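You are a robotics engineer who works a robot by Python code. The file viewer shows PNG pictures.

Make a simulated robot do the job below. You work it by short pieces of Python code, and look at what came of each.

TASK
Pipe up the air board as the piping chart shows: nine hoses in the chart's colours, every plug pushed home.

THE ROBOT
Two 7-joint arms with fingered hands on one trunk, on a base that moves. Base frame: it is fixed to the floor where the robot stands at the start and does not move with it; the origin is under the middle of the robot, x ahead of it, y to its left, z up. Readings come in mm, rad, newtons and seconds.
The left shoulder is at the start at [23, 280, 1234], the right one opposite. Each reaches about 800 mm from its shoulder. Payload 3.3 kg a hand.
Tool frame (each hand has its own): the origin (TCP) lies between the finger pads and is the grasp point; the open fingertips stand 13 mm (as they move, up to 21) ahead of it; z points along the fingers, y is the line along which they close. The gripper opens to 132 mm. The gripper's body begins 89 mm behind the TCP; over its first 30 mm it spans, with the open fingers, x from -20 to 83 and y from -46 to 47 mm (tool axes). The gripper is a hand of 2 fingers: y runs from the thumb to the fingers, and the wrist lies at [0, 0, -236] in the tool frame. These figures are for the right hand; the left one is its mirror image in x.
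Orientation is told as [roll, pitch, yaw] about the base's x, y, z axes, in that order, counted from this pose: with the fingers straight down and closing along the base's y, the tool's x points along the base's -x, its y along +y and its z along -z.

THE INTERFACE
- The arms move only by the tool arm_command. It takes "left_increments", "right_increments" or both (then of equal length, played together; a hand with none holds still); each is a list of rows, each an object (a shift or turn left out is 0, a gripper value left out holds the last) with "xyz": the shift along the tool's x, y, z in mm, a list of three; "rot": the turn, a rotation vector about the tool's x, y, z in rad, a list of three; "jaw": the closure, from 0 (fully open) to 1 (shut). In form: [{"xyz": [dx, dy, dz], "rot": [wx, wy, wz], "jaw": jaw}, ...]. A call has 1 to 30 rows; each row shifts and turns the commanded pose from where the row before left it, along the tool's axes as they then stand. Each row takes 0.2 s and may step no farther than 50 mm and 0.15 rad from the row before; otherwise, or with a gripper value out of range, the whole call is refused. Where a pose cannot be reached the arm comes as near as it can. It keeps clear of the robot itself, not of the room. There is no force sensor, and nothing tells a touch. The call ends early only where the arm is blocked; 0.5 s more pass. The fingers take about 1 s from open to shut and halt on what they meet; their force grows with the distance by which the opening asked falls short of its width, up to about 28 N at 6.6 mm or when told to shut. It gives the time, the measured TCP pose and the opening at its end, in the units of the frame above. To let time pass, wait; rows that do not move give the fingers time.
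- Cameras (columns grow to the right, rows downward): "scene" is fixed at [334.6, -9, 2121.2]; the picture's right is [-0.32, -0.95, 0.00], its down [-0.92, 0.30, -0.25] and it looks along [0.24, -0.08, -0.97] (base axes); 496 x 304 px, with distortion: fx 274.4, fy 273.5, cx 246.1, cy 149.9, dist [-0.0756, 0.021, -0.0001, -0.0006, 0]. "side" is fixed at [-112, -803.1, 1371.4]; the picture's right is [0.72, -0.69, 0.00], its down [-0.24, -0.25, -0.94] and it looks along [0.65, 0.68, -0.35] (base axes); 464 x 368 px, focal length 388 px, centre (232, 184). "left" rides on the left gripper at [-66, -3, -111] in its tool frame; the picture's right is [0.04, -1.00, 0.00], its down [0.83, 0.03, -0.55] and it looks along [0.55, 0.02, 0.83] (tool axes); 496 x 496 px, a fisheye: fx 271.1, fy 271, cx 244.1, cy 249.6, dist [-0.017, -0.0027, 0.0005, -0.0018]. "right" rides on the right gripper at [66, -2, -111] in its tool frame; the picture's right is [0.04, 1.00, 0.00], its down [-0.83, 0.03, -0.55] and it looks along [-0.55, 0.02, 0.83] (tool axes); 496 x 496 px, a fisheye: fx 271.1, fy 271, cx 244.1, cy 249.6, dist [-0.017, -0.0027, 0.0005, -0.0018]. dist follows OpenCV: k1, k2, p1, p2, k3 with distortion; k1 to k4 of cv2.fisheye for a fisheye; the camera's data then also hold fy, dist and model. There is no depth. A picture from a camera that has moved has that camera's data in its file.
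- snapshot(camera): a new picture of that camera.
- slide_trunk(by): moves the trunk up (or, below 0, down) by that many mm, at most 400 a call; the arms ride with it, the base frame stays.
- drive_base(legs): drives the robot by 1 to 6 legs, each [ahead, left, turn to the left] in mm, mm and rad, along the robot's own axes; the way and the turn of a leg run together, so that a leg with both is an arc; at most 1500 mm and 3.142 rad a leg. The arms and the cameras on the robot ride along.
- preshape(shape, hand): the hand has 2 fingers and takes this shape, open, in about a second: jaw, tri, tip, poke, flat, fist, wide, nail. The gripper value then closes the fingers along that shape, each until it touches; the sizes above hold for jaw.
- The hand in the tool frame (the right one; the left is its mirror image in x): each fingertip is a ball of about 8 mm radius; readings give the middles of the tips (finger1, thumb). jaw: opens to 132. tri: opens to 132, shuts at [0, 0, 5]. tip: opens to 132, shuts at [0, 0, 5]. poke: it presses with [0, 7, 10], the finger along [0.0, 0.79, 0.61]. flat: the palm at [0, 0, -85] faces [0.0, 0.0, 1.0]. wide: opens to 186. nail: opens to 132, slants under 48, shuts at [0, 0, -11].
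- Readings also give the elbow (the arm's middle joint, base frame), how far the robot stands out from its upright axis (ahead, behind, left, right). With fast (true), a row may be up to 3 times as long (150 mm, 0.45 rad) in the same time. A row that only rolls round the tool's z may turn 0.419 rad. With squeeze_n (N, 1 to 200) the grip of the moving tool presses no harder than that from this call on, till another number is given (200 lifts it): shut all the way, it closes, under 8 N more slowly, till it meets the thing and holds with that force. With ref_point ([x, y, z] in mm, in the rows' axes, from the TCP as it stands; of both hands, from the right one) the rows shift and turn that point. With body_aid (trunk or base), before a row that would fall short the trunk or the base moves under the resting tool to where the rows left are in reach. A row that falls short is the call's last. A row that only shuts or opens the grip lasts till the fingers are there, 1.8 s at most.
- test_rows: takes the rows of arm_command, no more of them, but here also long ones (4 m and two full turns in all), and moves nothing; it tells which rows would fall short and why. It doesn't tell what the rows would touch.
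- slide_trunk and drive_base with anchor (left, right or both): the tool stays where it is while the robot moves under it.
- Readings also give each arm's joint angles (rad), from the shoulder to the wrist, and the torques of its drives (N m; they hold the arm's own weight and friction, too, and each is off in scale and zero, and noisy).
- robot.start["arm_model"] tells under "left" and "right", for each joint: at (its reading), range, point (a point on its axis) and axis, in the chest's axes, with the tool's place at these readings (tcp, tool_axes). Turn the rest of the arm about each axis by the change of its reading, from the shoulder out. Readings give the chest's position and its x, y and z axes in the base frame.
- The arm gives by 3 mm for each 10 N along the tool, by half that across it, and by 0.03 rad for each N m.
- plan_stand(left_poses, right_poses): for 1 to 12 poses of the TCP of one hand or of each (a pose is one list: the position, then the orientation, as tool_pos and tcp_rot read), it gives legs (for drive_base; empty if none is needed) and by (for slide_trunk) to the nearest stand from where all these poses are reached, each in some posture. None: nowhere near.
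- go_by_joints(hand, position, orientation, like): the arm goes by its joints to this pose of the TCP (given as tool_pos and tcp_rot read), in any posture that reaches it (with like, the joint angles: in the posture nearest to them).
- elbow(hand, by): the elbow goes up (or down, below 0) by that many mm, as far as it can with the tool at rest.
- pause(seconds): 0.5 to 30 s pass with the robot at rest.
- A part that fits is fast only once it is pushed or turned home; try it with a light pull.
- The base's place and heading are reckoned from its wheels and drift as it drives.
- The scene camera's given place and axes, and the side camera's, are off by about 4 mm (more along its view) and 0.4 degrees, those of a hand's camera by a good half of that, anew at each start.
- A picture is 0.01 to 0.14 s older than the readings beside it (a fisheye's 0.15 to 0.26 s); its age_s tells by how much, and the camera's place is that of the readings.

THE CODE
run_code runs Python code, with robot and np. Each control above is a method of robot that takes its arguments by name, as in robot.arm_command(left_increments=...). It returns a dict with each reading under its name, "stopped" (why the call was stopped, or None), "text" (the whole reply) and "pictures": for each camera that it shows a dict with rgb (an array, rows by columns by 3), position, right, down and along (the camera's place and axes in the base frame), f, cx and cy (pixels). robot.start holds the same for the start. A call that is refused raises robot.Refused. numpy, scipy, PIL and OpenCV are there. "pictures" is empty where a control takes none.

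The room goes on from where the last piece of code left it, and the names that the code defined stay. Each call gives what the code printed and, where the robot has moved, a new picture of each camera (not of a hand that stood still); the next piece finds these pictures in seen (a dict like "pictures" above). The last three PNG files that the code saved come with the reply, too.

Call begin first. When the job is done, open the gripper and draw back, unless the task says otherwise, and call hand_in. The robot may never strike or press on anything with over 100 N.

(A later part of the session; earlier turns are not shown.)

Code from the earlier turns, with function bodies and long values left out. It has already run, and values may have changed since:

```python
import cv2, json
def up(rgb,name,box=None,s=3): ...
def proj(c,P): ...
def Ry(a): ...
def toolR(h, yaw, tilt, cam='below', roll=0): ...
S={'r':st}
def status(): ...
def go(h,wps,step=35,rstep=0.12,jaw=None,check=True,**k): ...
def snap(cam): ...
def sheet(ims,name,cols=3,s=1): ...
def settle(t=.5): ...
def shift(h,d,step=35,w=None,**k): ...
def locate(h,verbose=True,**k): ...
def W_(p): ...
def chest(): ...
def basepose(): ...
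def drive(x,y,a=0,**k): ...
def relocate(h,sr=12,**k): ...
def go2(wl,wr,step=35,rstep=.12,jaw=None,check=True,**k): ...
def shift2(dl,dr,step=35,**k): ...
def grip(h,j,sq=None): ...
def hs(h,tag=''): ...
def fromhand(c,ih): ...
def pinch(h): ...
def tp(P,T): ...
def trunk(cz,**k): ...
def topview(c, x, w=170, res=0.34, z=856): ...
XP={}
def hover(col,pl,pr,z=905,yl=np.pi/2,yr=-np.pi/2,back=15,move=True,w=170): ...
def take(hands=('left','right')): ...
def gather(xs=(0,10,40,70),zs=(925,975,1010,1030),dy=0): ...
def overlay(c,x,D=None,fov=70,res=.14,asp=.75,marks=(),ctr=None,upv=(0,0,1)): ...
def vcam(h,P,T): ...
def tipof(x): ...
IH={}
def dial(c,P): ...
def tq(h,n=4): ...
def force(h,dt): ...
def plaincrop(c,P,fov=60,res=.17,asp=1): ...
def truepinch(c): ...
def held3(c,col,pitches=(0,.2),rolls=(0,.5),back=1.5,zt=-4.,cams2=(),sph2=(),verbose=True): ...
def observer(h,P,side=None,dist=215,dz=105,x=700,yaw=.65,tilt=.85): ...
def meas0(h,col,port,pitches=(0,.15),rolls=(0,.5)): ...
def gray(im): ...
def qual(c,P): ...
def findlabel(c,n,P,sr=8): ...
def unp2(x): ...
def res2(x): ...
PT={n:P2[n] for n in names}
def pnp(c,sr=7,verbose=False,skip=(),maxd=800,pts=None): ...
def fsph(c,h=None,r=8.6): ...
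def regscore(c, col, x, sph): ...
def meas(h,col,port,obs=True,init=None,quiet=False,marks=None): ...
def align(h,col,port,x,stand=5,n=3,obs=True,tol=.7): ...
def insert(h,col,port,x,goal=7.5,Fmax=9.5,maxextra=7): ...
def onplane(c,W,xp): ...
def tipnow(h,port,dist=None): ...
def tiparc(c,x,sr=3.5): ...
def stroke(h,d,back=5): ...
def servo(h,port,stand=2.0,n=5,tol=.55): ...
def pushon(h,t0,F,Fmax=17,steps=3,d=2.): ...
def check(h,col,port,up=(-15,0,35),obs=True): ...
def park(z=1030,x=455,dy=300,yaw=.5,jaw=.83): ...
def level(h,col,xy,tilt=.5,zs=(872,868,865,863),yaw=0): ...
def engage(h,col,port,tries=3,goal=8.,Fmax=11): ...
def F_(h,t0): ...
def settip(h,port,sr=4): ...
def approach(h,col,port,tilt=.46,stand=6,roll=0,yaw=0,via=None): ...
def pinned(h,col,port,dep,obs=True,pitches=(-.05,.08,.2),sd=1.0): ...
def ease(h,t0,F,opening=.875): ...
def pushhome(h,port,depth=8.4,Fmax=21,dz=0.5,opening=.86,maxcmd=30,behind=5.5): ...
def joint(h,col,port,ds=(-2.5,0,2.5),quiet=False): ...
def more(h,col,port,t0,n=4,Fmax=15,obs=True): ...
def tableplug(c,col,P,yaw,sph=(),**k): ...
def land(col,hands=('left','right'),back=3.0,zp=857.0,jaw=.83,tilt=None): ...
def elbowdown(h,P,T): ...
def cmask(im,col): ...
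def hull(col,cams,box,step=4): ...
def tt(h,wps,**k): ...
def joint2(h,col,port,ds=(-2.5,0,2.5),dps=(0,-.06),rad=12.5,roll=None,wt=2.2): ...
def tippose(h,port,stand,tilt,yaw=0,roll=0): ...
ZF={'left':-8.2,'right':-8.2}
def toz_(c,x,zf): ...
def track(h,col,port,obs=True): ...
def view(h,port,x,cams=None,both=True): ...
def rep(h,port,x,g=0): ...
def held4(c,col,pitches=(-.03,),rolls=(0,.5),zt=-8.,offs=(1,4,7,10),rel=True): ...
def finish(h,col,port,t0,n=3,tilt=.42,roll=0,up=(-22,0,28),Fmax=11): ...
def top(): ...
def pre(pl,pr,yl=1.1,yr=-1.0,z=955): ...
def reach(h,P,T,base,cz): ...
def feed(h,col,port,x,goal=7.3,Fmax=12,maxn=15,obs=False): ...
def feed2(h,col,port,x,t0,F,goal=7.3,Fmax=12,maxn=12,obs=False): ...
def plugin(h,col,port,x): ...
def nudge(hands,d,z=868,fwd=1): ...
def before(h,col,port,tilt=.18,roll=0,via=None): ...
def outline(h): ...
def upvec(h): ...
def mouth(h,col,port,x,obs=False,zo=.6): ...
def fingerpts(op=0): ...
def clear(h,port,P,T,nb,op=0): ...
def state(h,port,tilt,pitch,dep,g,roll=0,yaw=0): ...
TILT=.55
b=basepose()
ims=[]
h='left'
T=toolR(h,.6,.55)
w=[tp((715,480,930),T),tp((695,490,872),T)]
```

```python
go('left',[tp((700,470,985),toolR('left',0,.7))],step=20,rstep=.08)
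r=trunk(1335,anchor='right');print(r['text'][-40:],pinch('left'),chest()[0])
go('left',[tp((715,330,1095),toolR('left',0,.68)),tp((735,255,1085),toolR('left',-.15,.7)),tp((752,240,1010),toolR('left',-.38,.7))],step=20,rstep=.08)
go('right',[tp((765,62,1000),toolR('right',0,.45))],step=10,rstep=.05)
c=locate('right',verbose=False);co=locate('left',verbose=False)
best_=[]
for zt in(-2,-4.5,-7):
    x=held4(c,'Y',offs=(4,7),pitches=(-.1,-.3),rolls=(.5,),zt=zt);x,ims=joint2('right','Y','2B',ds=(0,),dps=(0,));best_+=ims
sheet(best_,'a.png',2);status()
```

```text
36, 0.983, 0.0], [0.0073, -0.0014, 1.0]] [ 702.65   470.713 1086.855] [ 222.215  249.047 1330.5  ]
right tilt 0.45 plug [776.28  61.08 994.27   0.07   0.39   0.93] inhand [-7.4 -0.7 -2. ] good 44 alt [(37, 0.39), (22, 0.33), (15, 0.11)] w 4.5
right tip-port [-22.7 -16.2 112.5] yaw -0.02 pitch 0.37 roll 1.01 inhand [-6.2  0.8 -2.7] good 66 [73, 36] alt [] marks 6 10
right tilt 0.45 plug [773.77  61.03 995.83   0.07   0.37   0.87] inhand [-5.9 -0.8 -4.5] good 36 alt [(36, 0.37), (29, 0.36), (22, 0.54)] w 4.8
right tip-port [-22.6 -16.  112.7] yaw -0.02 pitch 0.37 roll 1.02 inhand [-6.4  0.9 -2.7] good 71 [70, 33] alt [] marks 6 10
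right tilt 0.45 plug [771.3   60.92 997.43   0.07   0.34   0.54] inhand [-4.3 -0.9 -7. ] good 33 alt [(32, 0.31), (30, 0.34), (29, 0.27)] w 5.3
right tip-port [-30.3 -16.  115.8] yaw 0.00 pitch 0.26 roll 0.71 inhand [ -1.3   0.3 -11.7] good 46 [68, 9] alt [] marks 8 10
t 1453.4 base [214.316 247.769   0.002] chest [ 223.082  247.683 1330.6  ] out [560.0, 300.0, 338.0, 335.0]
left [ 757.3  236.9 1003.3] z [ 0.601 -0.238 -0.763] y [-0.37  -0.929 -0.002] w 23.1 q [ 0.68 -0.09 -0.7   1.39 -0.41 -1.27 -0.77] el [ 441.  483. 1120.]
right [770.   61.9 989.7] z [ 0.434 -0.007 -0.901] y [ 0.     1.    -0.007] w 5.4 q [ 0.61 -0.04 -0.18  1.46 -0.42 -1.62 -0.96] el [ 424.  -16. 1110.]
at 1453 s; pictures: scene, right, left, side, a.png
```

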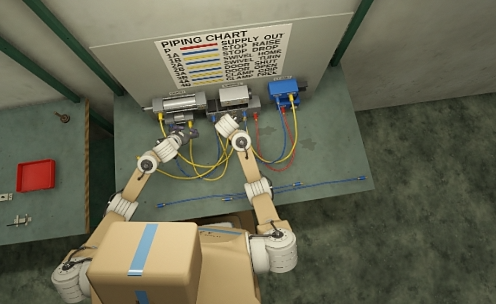

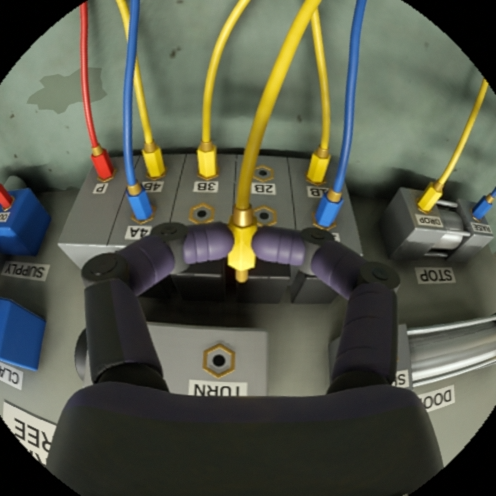

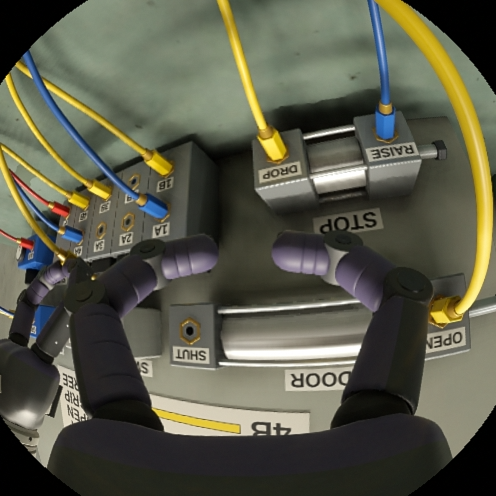

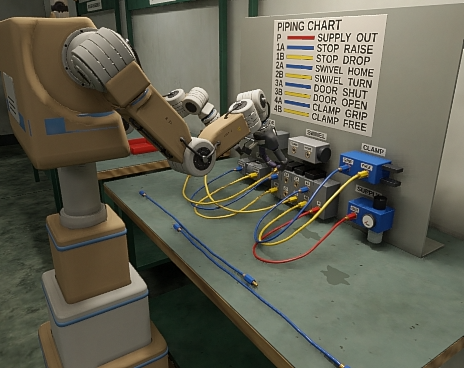

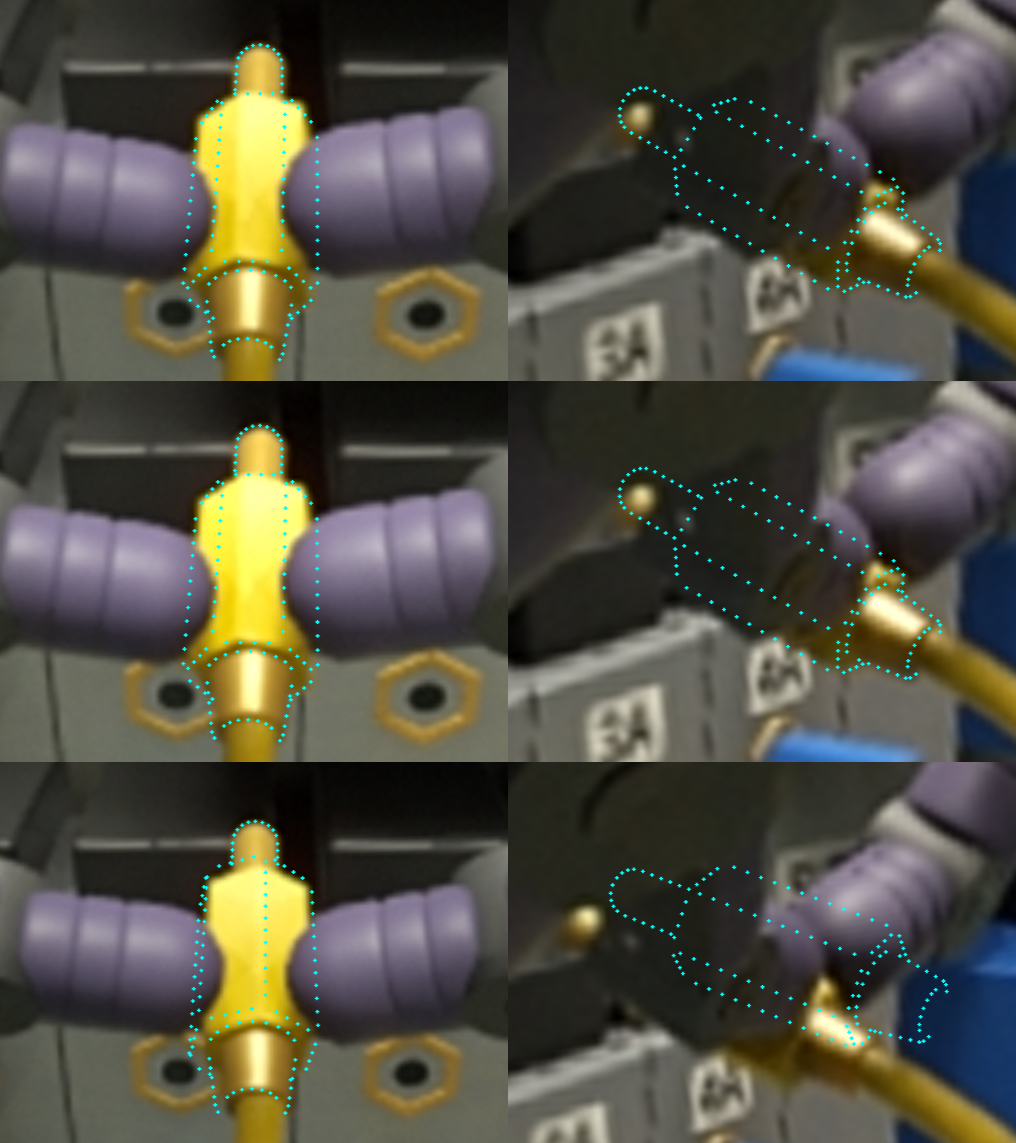

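```python
def trace(col,port,cams,n=14,step=10):
    # follow a hose from its port with two or more cameras
    M=[cv2.GaussianBlur(cmask(c['rgb'],col).astype(np.float32),(0,0),1.5) for c in cams]
    p=PT[port]-[36,0,0];d=np.array([-1.,0,0]);out=[p]
    for i in range(n):
        e1=np.cross(d,[0,0,1.]);e1/=np.linalg.norm(e1);e2=np.cross(e1,d);a,b=np.meshgrid(np.linspace(-.35,.35,29),np.linspace(-.35,.35,29))
        D=d+a.reshape(-1,1)*e1+b.reshape(-1,1)*e2;D/=np.linalg.norm(D,axis=1)[:,None];s=-.5*(a**2+b**2).ravel()
        for c,m in zip(cams,M):
            for k in(.7,1.3,2):
                uv=proj(c,p+D*step*k).astype(np.float32);s=s+cv2.remap(m,uv[:,:1],uv[:,1:],cv2.INTER_LINEAR)[:,0]/3
        d=D[s.argmax()];p=p+d*step;out.append(p)
    return np.array(out)
c=locate('right',verbose=False);co=locate('left',verbose=False);HS={}
for col,port in(('B','1A'),('B','4A'),('Y','1B'),('Y','3B')):
    HS[port]=trace(col,port,[c,co],n=10);print(port,HS[port][::2].round().astype(int).tolist())
x=held4(c,'Y',offs=(6.5,),pitches=(-.1,),rolls=(.5,),zt=-2.7);x,ims=joint2('right','Y','2B',ds=(0,),dps=(0,),roll=.5);ZF['right']=IH['right'][0][2]
def state(h,port,tilt,pitch,dep,g,zf):
    T=toolR(h,0,tilt);ax=Ry(-pitch)[:,0];grip_=PT[port]+[dep,0,0]-ax*(27.2+g);return grip_-T[:,2]*zf,T
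for tilt,pitch,dep in((.35,.27,2),(.42,.34,2),(.42,.15,3),(.42,0,4),(.55,0,4),(.55,0,8),(.65,0,8),(.65,0,13)):
    print('  ',tilt,pitch,dep,{k:tuple(float(a) for a in v) for k,v in clear('right','2B',*state('right','2B',tilt,pitch,dep,6.3,-2.7),['1A','1B']).items()})
```

```text
1A [[787, 126, 940], [768, 125, 934], [749, 123, 927], [731, 122, 920], [712, 122, 913], [693, 121, 906]]
4A [[787, -17, 940], [768, -14, 935], [749, -12, 928], [731, -12, 919], [714, -11, 910], [696, -9, 901]]
1B [[787, 126, 892], [767, 122, 889], [748, 118, 885], [729, 114, 881], [711, 108, 876], [692, 103, 872]]
3B [[787, 30, 892], [767, 32, 889], [748, 34, 886], [728, 37, 882], [710, 45, 880], [692, 53, 878]]
right tilt 0.45 plug [775.43  61.63 994.82   0.02   0.34   0.64] inhand [-7.  -0.1 -2.7] good 34 alt [] w 5.2
right tip-port [-22.8 -15.7 112.9] yaw 0.02 pitch 0.38 roll 0.49 inhand [-6.3  0.3 -2.7] good 75 [69, 33] alt [] marks 8 10
   0.35 0.27 2 {'1A': (2.8, -8.3, 15.0), '1B': (3.4, 5.1, 2.0)}
   0.42 0.34 2 {'1A': (6.8, -6.8, 20.0), '1B': (2.6, 3.3, 3.0)}
   0.42 0.15 3 {'1A': (4.9, -10.0, 18.0), '1B': (5.4, 7.3, 3.0)}
   0.42 0 4 {'1A': (2.6, -11.5, 16.0), '1B': (8.0, 10.6, 1.0)}
   0.55 0 4 {'1A': (8.3, -9.9, 22.0), '1B': (8.3, 9.9, 3.0)}
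   0.55 0 8 {'1A': (4.9, -9.8, 20.0), '1B': (6.5, 9.9, 0.0)}
   0.65 0 8 {'1A': (9.3, -9.5, 25.0), '1B': (6.5, 9.2, 1.0)}
   0.65 0 13 {'1A': (5.2, -9.2, 20.0), '1B': (4.8, 9.4, 0.0)}
at 1455 s; pictures: scene, side
```

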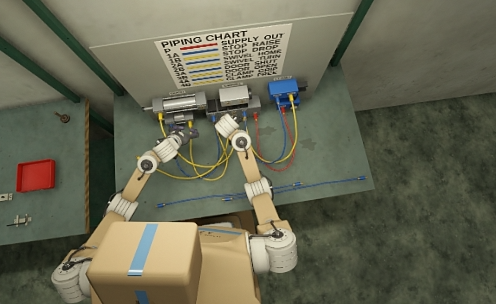

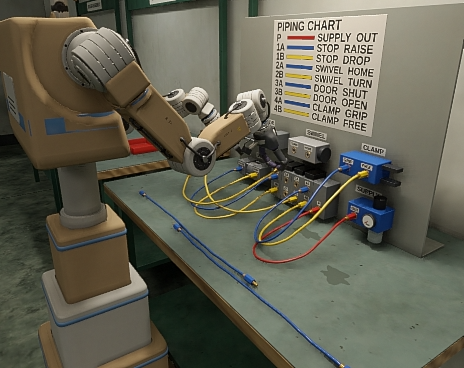

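```python
go2([tp((752,240,985),toolR('left',-.3,.72))],[tp((762,60,985),toolR('right',0,.52))],step=15,rstep=.06)
r=trunk(1232,anchor='both');print(r['text'][-30:],chest()[0]);settle()
h='right';port='2B';x,cams,g=track(h,'Y',port,obs=False);rep(h,port,x,g)
def off(P,d): return (P[0]+np.array(d,float),P[1])
t00=np.array(S['r'][h+'_joint torques'])
w=[off(tippose(h,port,24,.42),[0,-21,60]),off(tippose(h,port,22,.40),[0,-21,22]),off(tippose(h,port,19,.40),[0,-12,4]),tippose(h,port,14,.40)]
print(tt(h,w+[off(tippose(h,port,-14,.45),[0,0,12])],step=20,rstep=.1))
go(h,w[:2],step=12,rstep=.06);ims=[snap(h)['rgb']];go(h,w[2:],step=4,rstep=.06,check=False)
x,cams,g=track(h,'Y',port,obs=False);rep(h,port,x,g);sheet(view(h,port,x,cams),'a.png',2);status()
```

```text
5], [0.0201, -0.0043, 0.9998]] [ 226.485  248.525 1232.9  ]
right tip [-26.7 -18.2 102.6] ypr [0.   0.44 0.41] ih [-6.2  0.5 -2.7] g 49 w 5.4
ok
right tip [-15.8  -1.8   0.1] ypr [-0.01  0.28  0.42] ih [-6.6  0.6 -2.7] g 44 w 4.7
t 1465.3 base [214.316 247.769   0.002] chest [ 226.344  248.193 1232.9  ] out [565.0, 300.0, 340.0, 337.0]
left [758.2 235.3 977.6] z [ 0.63  -0.196 -0.751] y [-0.299 -0.954 -0.002] w 23.1 q [ 0.74 -0.18 -0.61  1.5  -0.39 -1.5  -0.8 ] el [ 451.  458. 1037.]
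right [776.9  77.6 878.8] z [ 0.382  0.    -0.924] y [0.002 1.    0.001] w 4.7 q [ 0.67 -0.07 -0.21  1.34 -0.38 -1.61 -0.97] el [ 437.   -6. 1021.]
at 1465 s; pictures: scene, right, left, side, a.png
```

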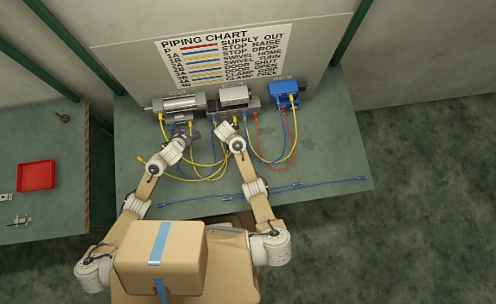

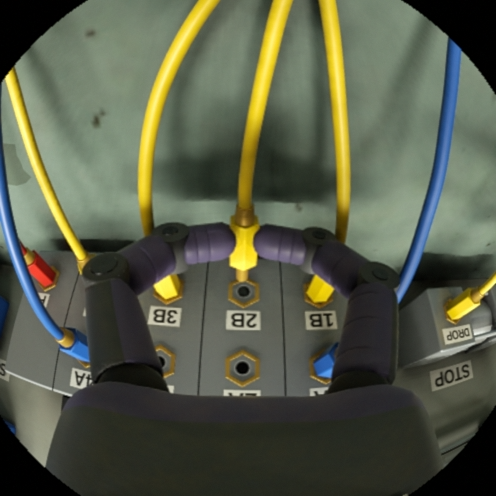

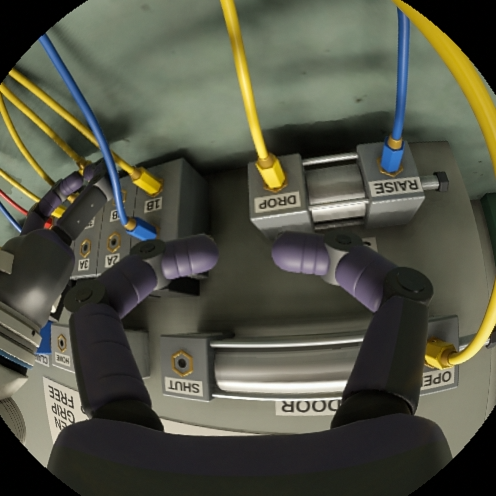

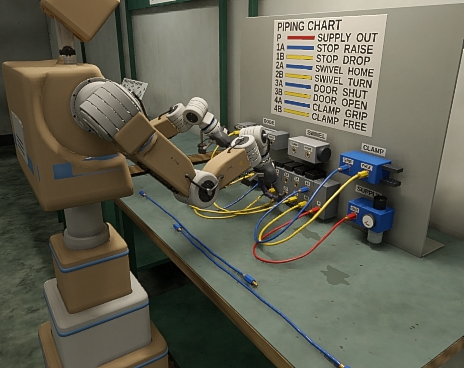

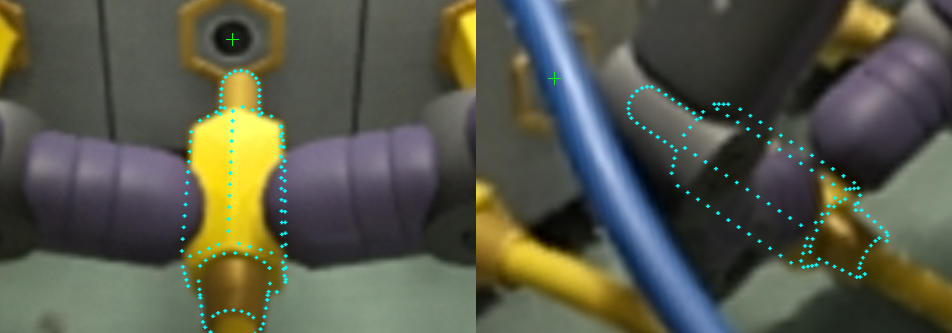

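```python
shift(h,-(tipof(x)-PT[port])-[8,0,-.8],3);x,cams,g=track(h,'Y',port,obs=False);rep(h,port,x,g)
x,t0,F,cams,ok=mouth(h,'Y',port,x,zo=.8);print(ok);sheet(view(h,port,x,cams),'a.png',2)
```

```text
right tip [-9.1 -0.2  1.6] ypr [-0.01  0.31  0.45] ih [-5.9  0.8 -2.7] g 41 w 3.3
 tip [-2.4  0.6  3.5] mid [ 0.5 -7.2] yaw 0.01 pitch 0.40 ih [-6.6  0.4 -2.7] g 38 F [0. 0. 0.] w 2.6 q4 1.24
 tip [-3.  -0.3  0.6] mid [-0.2 -9.8] yaw -0.01 pitch 0.39 ih [-6.5  0.5 -2.7] g 31 F [0. 0. 0.] w 2.0 q4 1.24
 tip [-2.8 -0.3 -0. ] mid [ -0.4 -10.4] yaw 0.00 pitch 0.39 ih [-6.4  0.4 -2.7] g 33 F [ 4.8  0.  -0.9] w 2.1 q4 1.23
 tip [-2.9 -0.4  0.6] mid [-0.4 -9.7] yaw -0.00 pitch 0.39 ih [-6.5  0.5 -2.7] g 32 F [ 5.1 -1.   1.7] w 1.9 q4 1.23
 tip [-2.7  0.   3.9] mid [ 0.1 -7.5] yaw -0.00 pitch 0.43 ih [-7.1  0.5 -2.7] g 32 F [4.8 0.4 2.6] w 1.9 q4 1.23
 tip [-2.8  0.   3.9] mid [ 0.1 -8.1] yaw -0.00 pitch 0.46 ih [-7.2  0.5 -2.7] g 35 F [ 4.7 -0.1  1.2] w 1.9 q4 1.23
False
at 1476 s; pictures: scene, right, side, a.png
```

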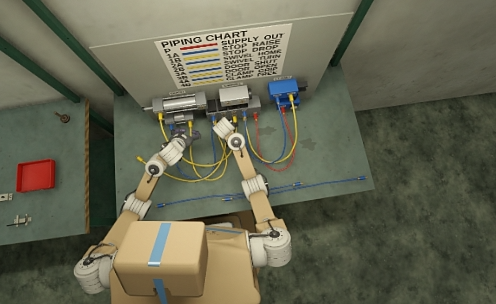

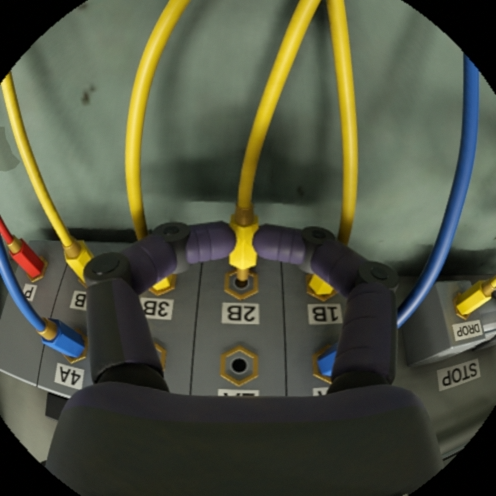

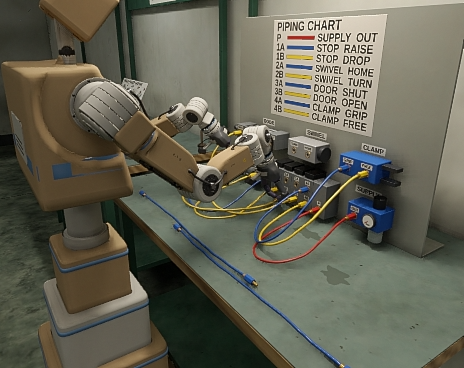

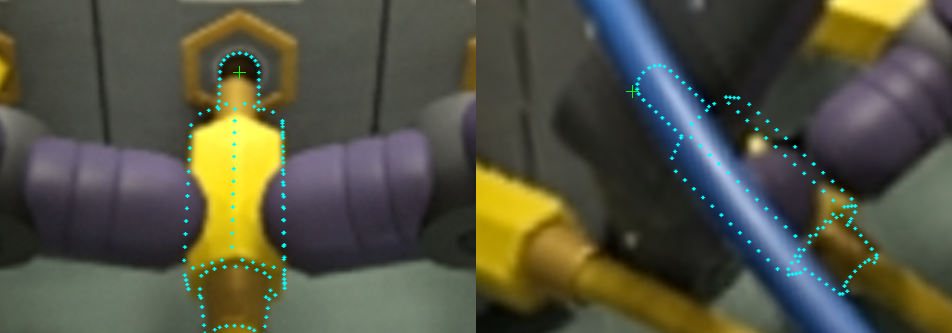

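```python
shift(h,[-14,0,2],3);c=locate(h,verbose=False);hs(h)
x=held4(c,'Y',offs=(5,7),pitches=(-.05,-.2,-.35),rolls=(.5,),zt=-2.7)
ims=view(h,port,x);ims+=[plaincrop(c,x[:3]+[10,0,0],76,.16,.7),plaincrop(locate('left',verbose=False),x[:3]+[10,0,0],76,.16,.7)];sheet(ims,'a.png',2);rep(h,port,x)
```

```text
[778.   78.8 880.3] w 1.8 tips [[-0.4, 8.7, -10.5], [0.0, -13.5, -10.2]] d 22.2
right tilt 0.39 plug [781.95  78.1  885.76   0.02   0.29   0.45] inhand [-5.1  0.1 -2.7] good 43 alt [(33, 0.29), (31, 0.26), (25, 0.42)] w 1.8
right tip [-15.    0.4   1.7] ypr [0.02 0.29 0.45] ih [-5.1  0.1 -2.7] g 0 w 1.8
at 1479 s; pictures: scene, right, side, a.png
```

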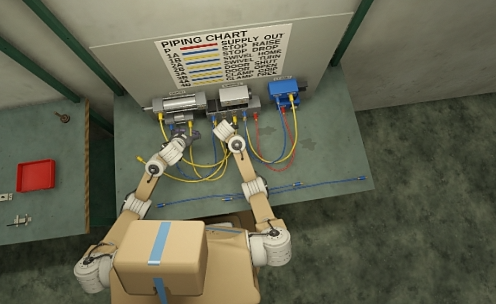

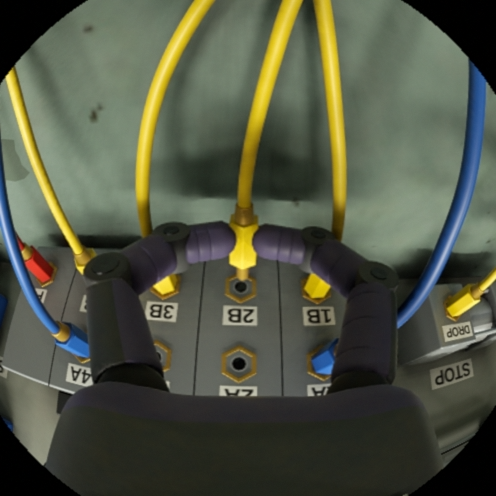

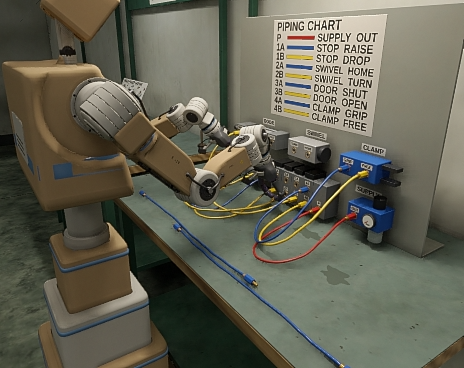

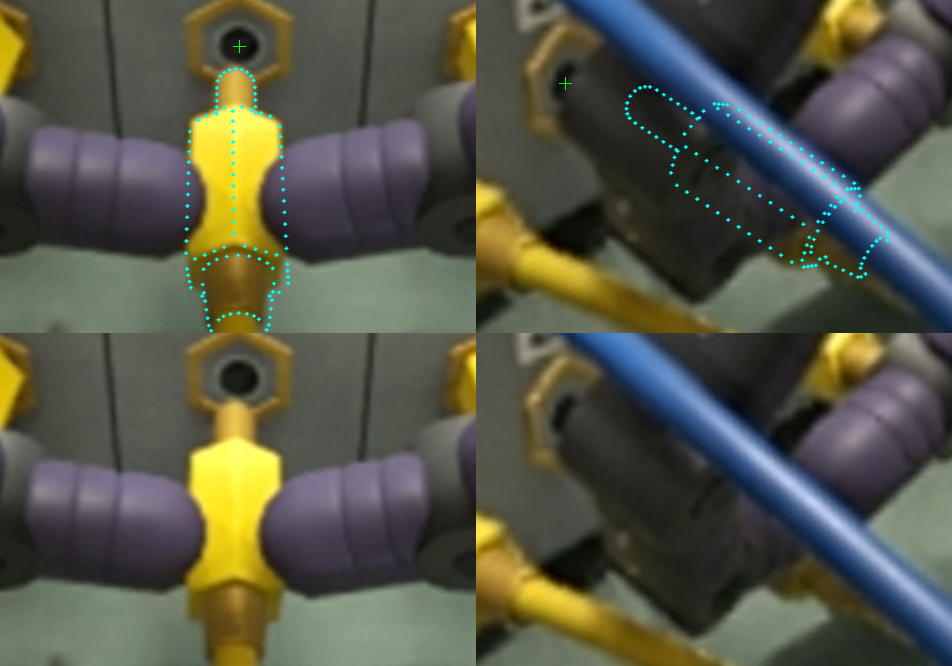

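```python
shift(h,[-7,0,0],3);c=locate(h,verbose=False)
x=held4(c,'Y',offs=(5,),pitches=(-.05,-.2),rolls=(.5,),zt=-2.7);ims=[overlay(c,x,fov=76,res=.16,asp=.7,marks=[PT[port]],ctr=x[:3]+[10,0,0])]
def frozen(h,port):
    c=locate(h,verbose=False,skip=(port,));return fromhand(c,IH[h]),c
def touch(h,port,zo=.8,Fc=2.5):
    for i in range(3):
        x,c=frozen(h,port);t=tipof(x)-PT[port];e=t-[-5,0,zo];print(' at',t.round(1))
        if i and np.hypot(e[1],e[2])<.7: break
        stroke(h,-e*([1,1,1] if i==0 else [1,.6,.6]),back=3 if i else 0)
    t0=np.array(S['r'][h+'_joint torques'])
    for i in range(7):
        x,c=frozen(h,port);t=tipof(x)-PT[port];F=F_(h,t0);print(' tip',t.round(1),'F',F.round(1),'w',S['r'][h+'_gripper_width'])
        if F[0]>Fc or t[0]>2.3: break
        e=t[1:]-[0,zo];shift(h,[1.5,*(np.clip(-e*.5,-.8,.8)*(np.abs(e)>.4))],1.2)
    return x,c,t0,F
x,c,t0,F=touch(h,port)
ims+=[overlay(c,x,fov=76,res=.16,asp=.7,marks=[PT[port]],ctr=x[:3]+[10,0,0]),plaincrop(c,x[:3]+[10,0,0],76,.16,.7)];sheet(ims,'a.png',2)
```

```text
right tilt 0.39 plug [774.75  78.71 886.45   0.02   0.31   0.46] inhand [-5.1  0.  -2.7] good 35 alt [(24, 0.15)] w 1.8
 at [-22.3   1.    3. ]
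 at [-4.7 -0.3  0.1]
 at [-5.  -0.4 -0.4]
 tip [-6.2 -1.   1.5] F [ 0.1  0.1 -0.3] w 0.0
 tip [-3.6  0.3  0.8] F [ 0.5  0.1 -0.3] w 0.0
 tip [-1.6  1.   0.1] F [ 0.6  0.1 -0. ] w 0.0
 tip [-1.3  0.5  0.4] F [0.3 0.  0.3] w 0.0
 tip [1.1 0.  0.8] F [ 1.1 -0.4 -0.2] w 0.0
 tip [2.3 0.3 1. ] F [ 1.2 -0.1 -0. ] w 0.0
 tip [ 4.1 -1.2  1.3] F [0.4 0.2 0.6] w 0.0
at 1494 s; pictures: scene, right, side, a.png
```

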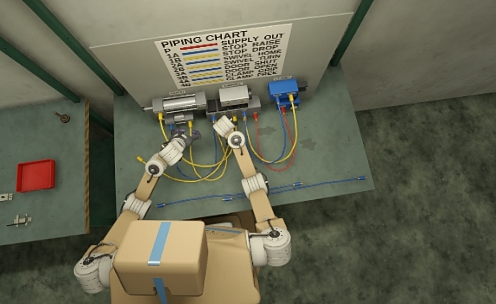

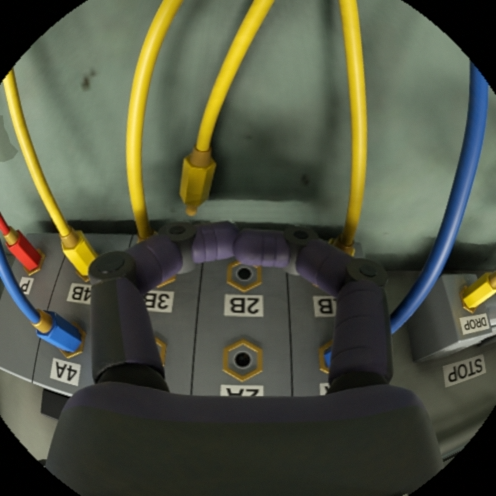

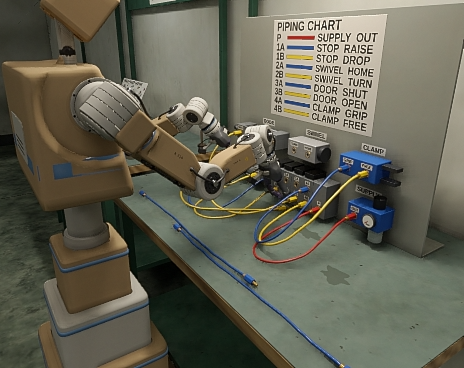

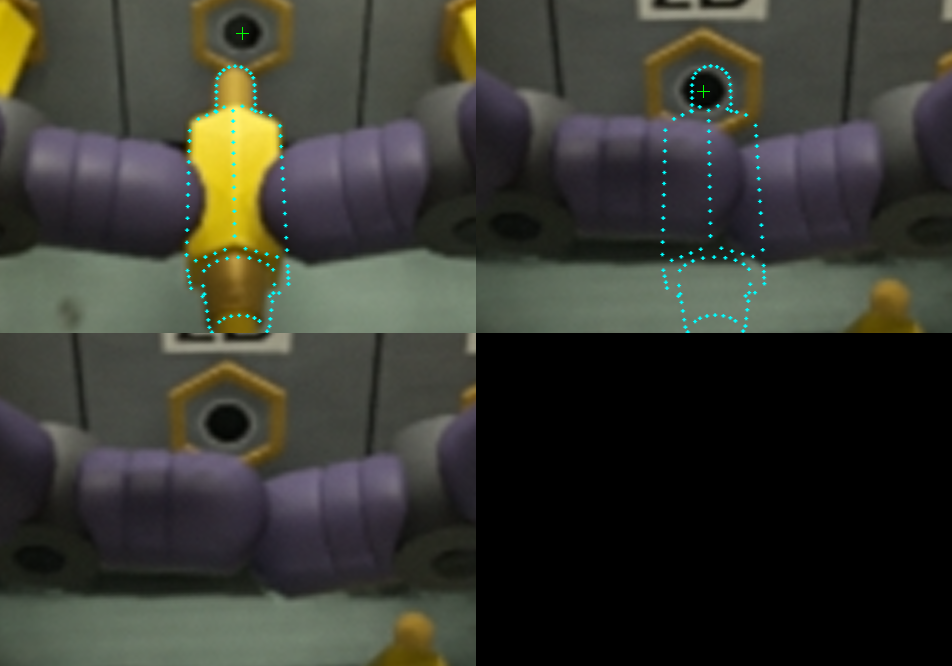

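```python
h='right';P=pinch(h)
go(h,[tp((772,76,890),toolR(h,0,.42)),tp((762,60,912),toolR(h,0,.42)),tp((748,58,965),toolR(h,0,.5))],step=6,rstep=.05,check=False);grip(h,.83)
c=locate(h,verbose=False);XP[h]=tableplug(c,'Y',(775,58),-.2,sph=fsph(c));up(topview(c,XP[h],220,.3),'p.png',None,1)
co=locate('left',verbose=False)
for col,port in(('B','1A'),('B','4A'),('Y','1B'),('Y','3B')):
    HS[port]=trace(col,port,[c,co],n=14);print(port,HS[port][::2].round().astype(int).tolist())
```

```text
plug Y [784.75  51.27 859.1   -0.22  -0.02  -0.02] score 1.15 good 78
1A [[787, 126, 940], [768, 127, 934], [749, 127, 927], [731, 126, 918], [713, 127, 910], [695, 129, 902], [677, 132, 894], [659, 136, 885]]
4A [[787, -17, 940], [768, -15, 934], [749, -12, 928], [731, -10, 920], [714, -9, 910], [696, -9, 902], [678, -9, 893], [660, -10, 885]]
1B [[787, 126, 892], [768, 123, 888], [748, 119, 883], [730, 115, 878], [711, 110, 873], [692, 106, 867], [673, 102, 864], [655, 96, 859]]
3B [[787, 30, 892], [768, 33, 889], [748, 34, 884], [729, 38, 880], [710, 44, 876], [692, 52, 871], [675, 61, 867], [661, 75, 868]]
at 1501 s; pictures: scene, right, side, p.png
```

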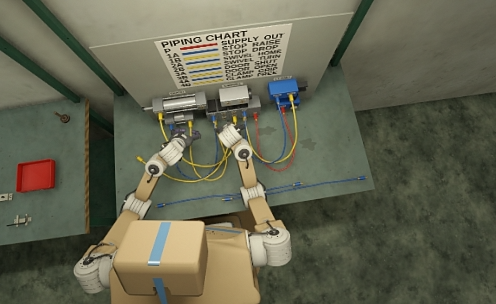

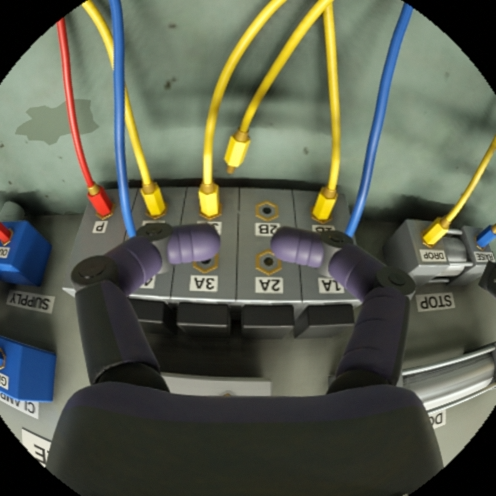

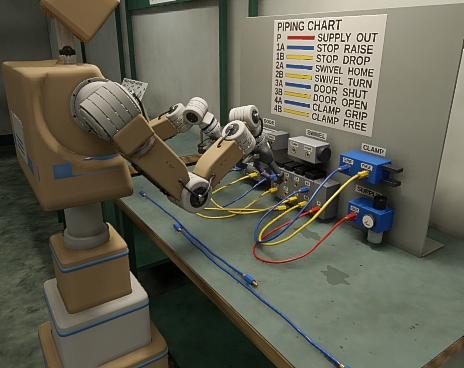

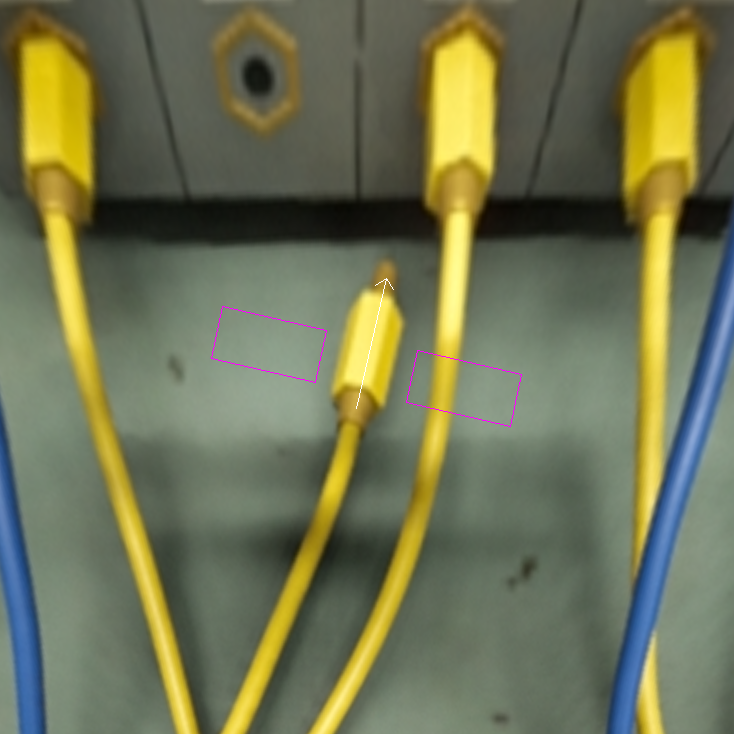

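```python
go2([tp((735,255,990),toolR('left',-.1,.7))],[tp((735,55,985),toolR('right',0,.62))],step=15,rstep=.06)
trunk(1345);go2([tp((715,480,1095),toolR('left',.3,.66)),tp((690,485,960),toolR('left',.7,.5))],[tp((700,20,1100),toolR('right',0,.66)),None],step=25,rstep=.08)
TILT=.5;hover('Y',(697,497),None,yl=.75,back=8);status()
```

```text
plug Y [691.74 501.9  859.1    0.77   0.01  -0.03] score 1.14 good 62
t 1509.5 base [214.316 247.769   0.002] chest [ 223.229  248.525 1344.4  ] out [516.0, 300.0, 403.0, 338.0]
left [696.2 493.2 896.6] z [ 0.353  0.332 -0.875] y [ 0.682 -0.731 -0.002] w 23.1 q [ 0.5   0.24 -0.72  1.45 -0.21 -1.6   0.01] el [ 401.  579. 1103.]
right [ 707.    22.2 1092.1] z [ 0.616  0.006 -0.788] y [-0.006  1.     0.004] w 22.8 q [ 0.39 -0.12  0.    2.09 -0.44 -1.83 -1.18] el [ 372.    2. 1091.]
at 1509 s; pictures: scene, right, left, side, p.png
```

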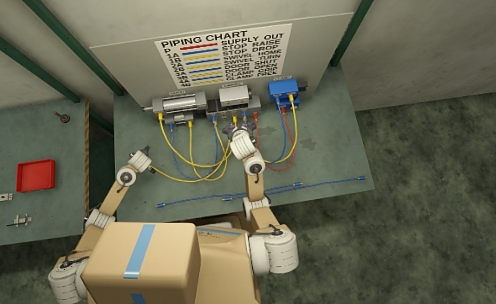

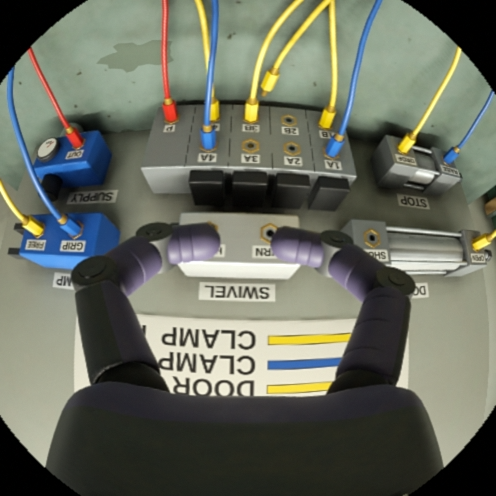

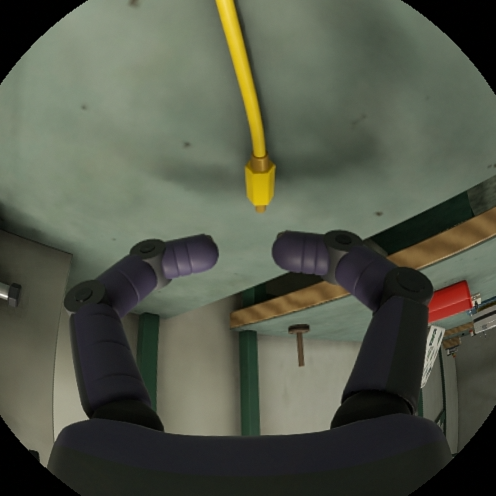

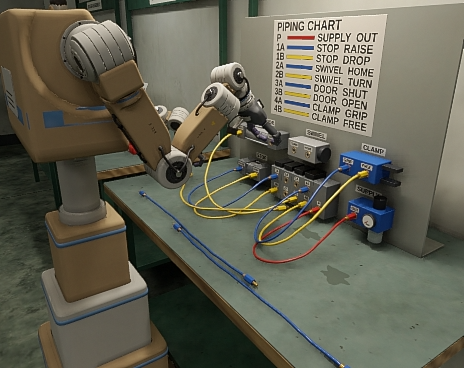

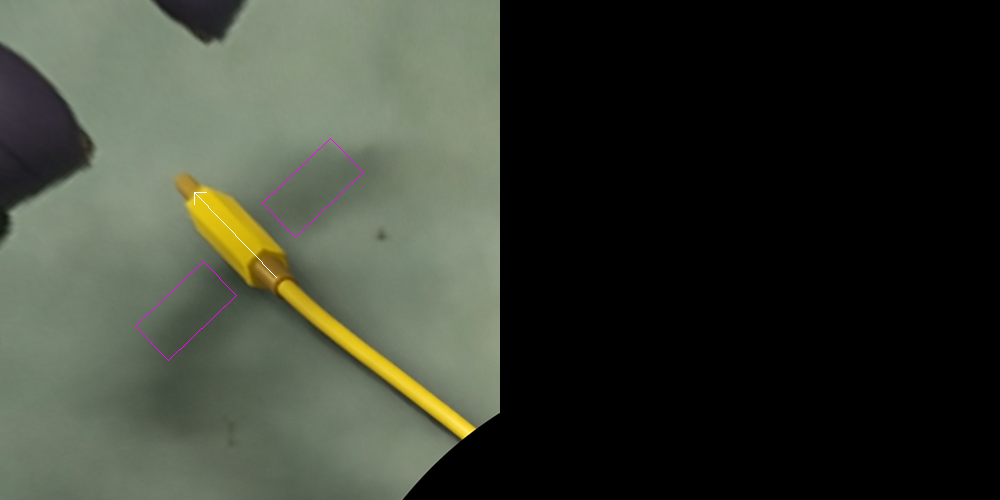

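```python
ims=land('Y',hands=('left',),back=2,zp=856.5);ims+=take(('left',));sheet(ims,'a.png',2,2)
if S['r']['left_gripper_width']>6:
    go2([tp((680,480,960),toolR('left',.6,.55))],[tp((690,-50,1100),toolR('right',-.2,.66))],step=20,rstep=.06)
    drive(110,248,0);trunk(1465);status()
    w=[tp((610,450,1200),toolR('left',.3,.9)),tp((640,420,1330),toolR('left',0,1.25))];print(tt('left',w,step=25,rstep=.08))
    go('left',w,step=20,rstep=.06);settle();top();hs('left')
```

```text
left refit [-1.36  0.38 -0.    0.  ] good 54
left pinch [688.7 501.1 858.4] err [-0.2  0.2 -0.7]
landed [692.5 504.8 848.8] w 23.4 tips [[-0.5, 19.3, -10.9], [0.5, -18.4, -12.2]] d 37.7
shut [693.2 504.5 847.7] w 14.3 tips [[0.5, 13.1, -11.9], [0.0, -14.9, -12.9]] d 28.0
lifted [691.3 505.6 873.9] w 8.7 tips [[0.3, 10.7, -11.1], [0.0, -13.0, -12.5]] d 23.7
t 1524.7 base [115.807 250.047   0.006] chest [ 119.008  250.342 1463.1  ] out [495.0, 292.0, 407.0, 367.0]
left [ 583.   483.1 1069.4] z [ 0.429  0.299 -0.853] y [ 0.568 -0.823 -0.003] w 8.4 q [ 0.46  0.26 -0.66  1.71 -0.26 -1.73 -0.12] el [ 288.  588. 1216.]
right [ 593.7  -52.6 1209.9] z [ 0.6   -0.123 -0.791] y [ 0.2    0.98  -0.001] w 22.8 q [ 0.37  0.04  0.02  2.14 -0.3  -1.86 -1.14] el [ 266.  -44. 1206.]
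ok
 [ 647.4  419.8 1325.6] w 8.1 tips [[0.3, 10.7, -11.1], [0.0, -13.0, -12.5]] d 23.7
at 1530 s; pictures: scene, right, left, side, a.png, t.png
```

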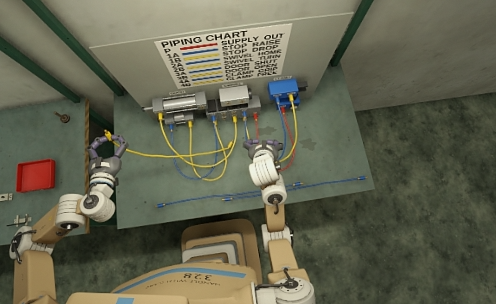

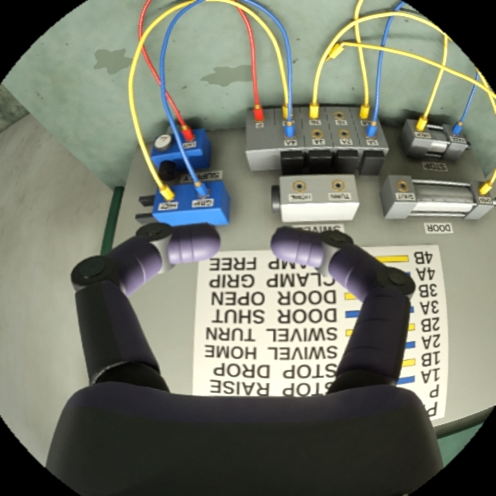

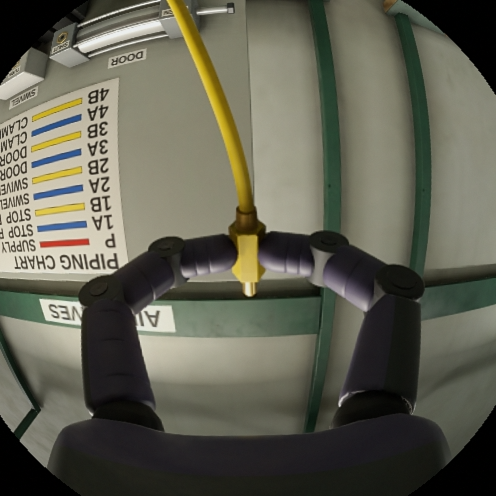

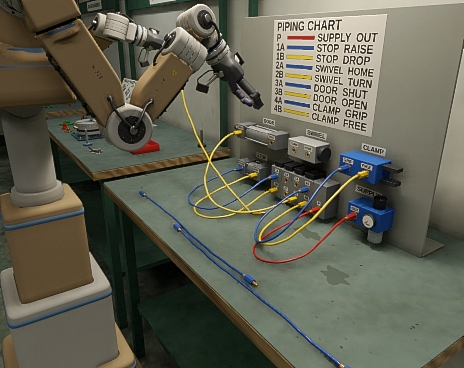

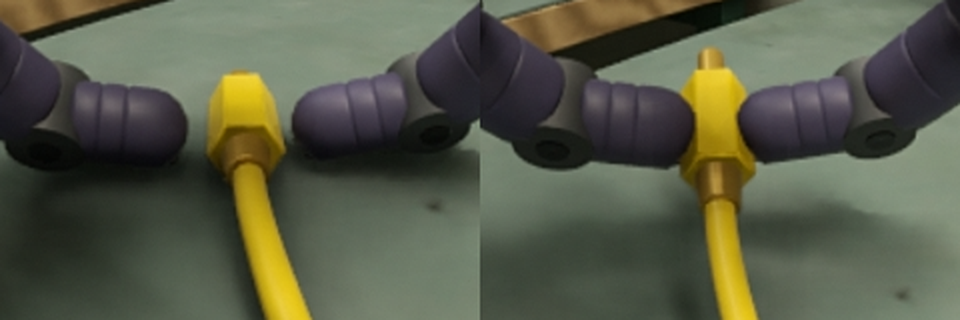

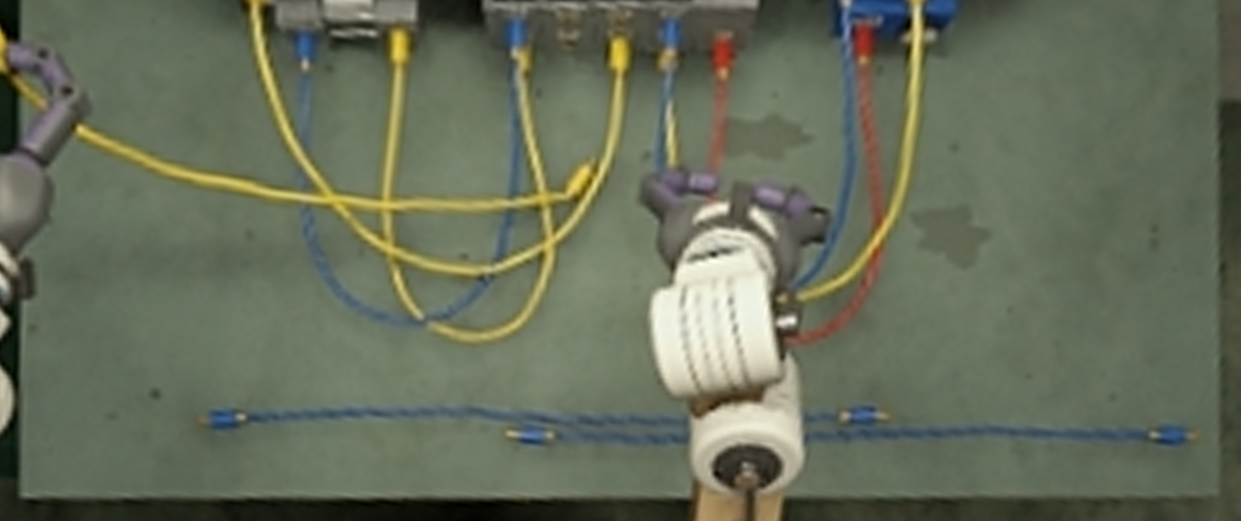

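```python
go('right',[tp((590,-120,1220),toolR('right',-.3,.66))],step=25,rstep=.08)
drive(115,60,0)
w=[tp((660,190,1420),toolR('left',0,1.4)),tp((670,180,1450),toolR('left',0,1.45))];print(tt('left',w,step=25,rstep=.08));go('left',w,step=15,rstep=.05)
drive(115,-55,0);settle()
w=[tp(pinch('left')+[0,0,75],toolR('left',0,1.5))];print(tt('left',w,step=25,rstep=.08));go('left',w,step=10,rstep=.05);settle(1.5);top();hs('left');status()
```

```text
ok
ok
 [ 691.5   64.9 1524. ] w 7.3 tips [[0.3, 10.7, -11.1], [0.0, -13.0, -12.5]] d 23.7
t 1541.4 base [121.302 -54.256  -0.001] chest [ 127.273  -53.543 1462.4  ] out [569.0, 294.0, 395.0, 436.0]
left [ 691.5   64.9 1524. ] z [ 0.997 -0.002 -0.072] y [-0.002 -1.    -0.   ] w 7.3 q [ 1.23  0.24 -0.75  1.96 -0.56 -1.61 -0.23] el [ 423.  273. 1389.]
right [ 604.2 -428.3 1210.4] z [ 0.583 -0.179 -0.792] y [0.298 0.955 0.003] w 22.8 q [ 0.39  0.06  0.2   2.08 -0.26 -1.83 -1.27] el [ 270. -358. 1206.]
at 1542 s; pictures: scene, right, left, side, t.png
```

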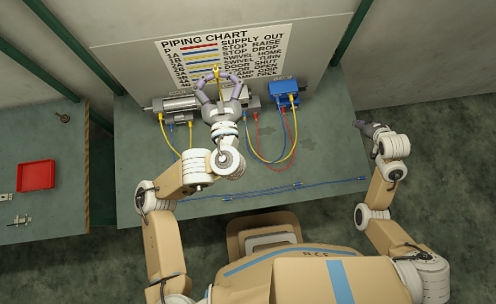

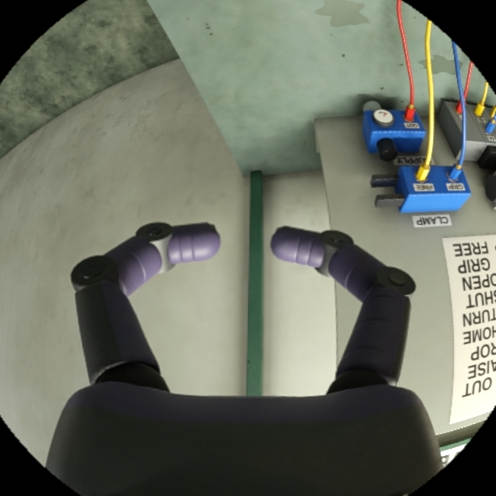

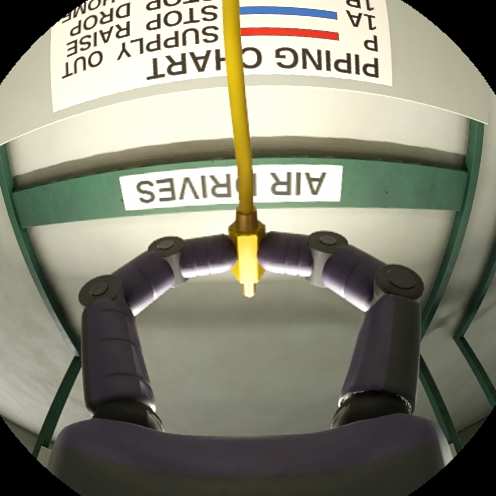

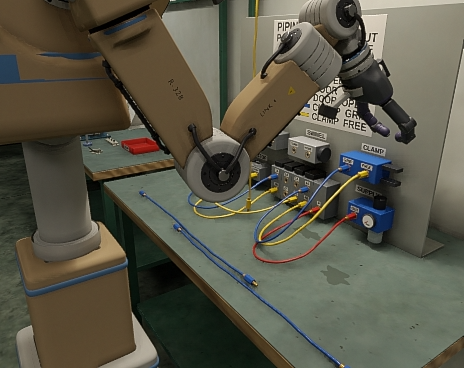

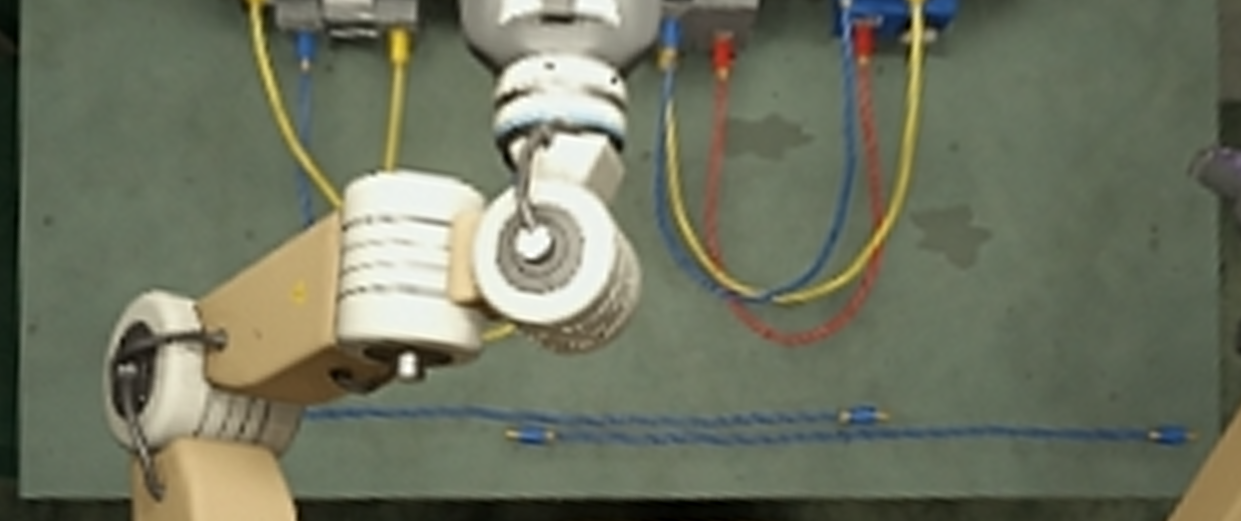

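```python
shift('left',[0,0,25],10);drive(35,-82,0);settle(2.5);print(pinch('left'))
P=pinch('left')
w=[tp(P+[0,0,-35],toolR('left',0,1.5)),tp(P+[-45,0,-75],toolR('left',0,1.45)),tp(P+[-110,15,-150],toolR('left',0,1.35))]
print(tt('left',w,step=25,rstep=.08));go('left',w,step=10,rstep=.05);settle();top();hs('left')
```

```text
[ 598.018   39.949 1550.478]
ok
 [ 496.7   56.4 1398.6] w 7.9 tips [[0.3, 10.7, -11.1], [0.0, -13.0, -12.5]] d 23.7
at 1553 s; pictures: scene, right, left, side, t.png
```

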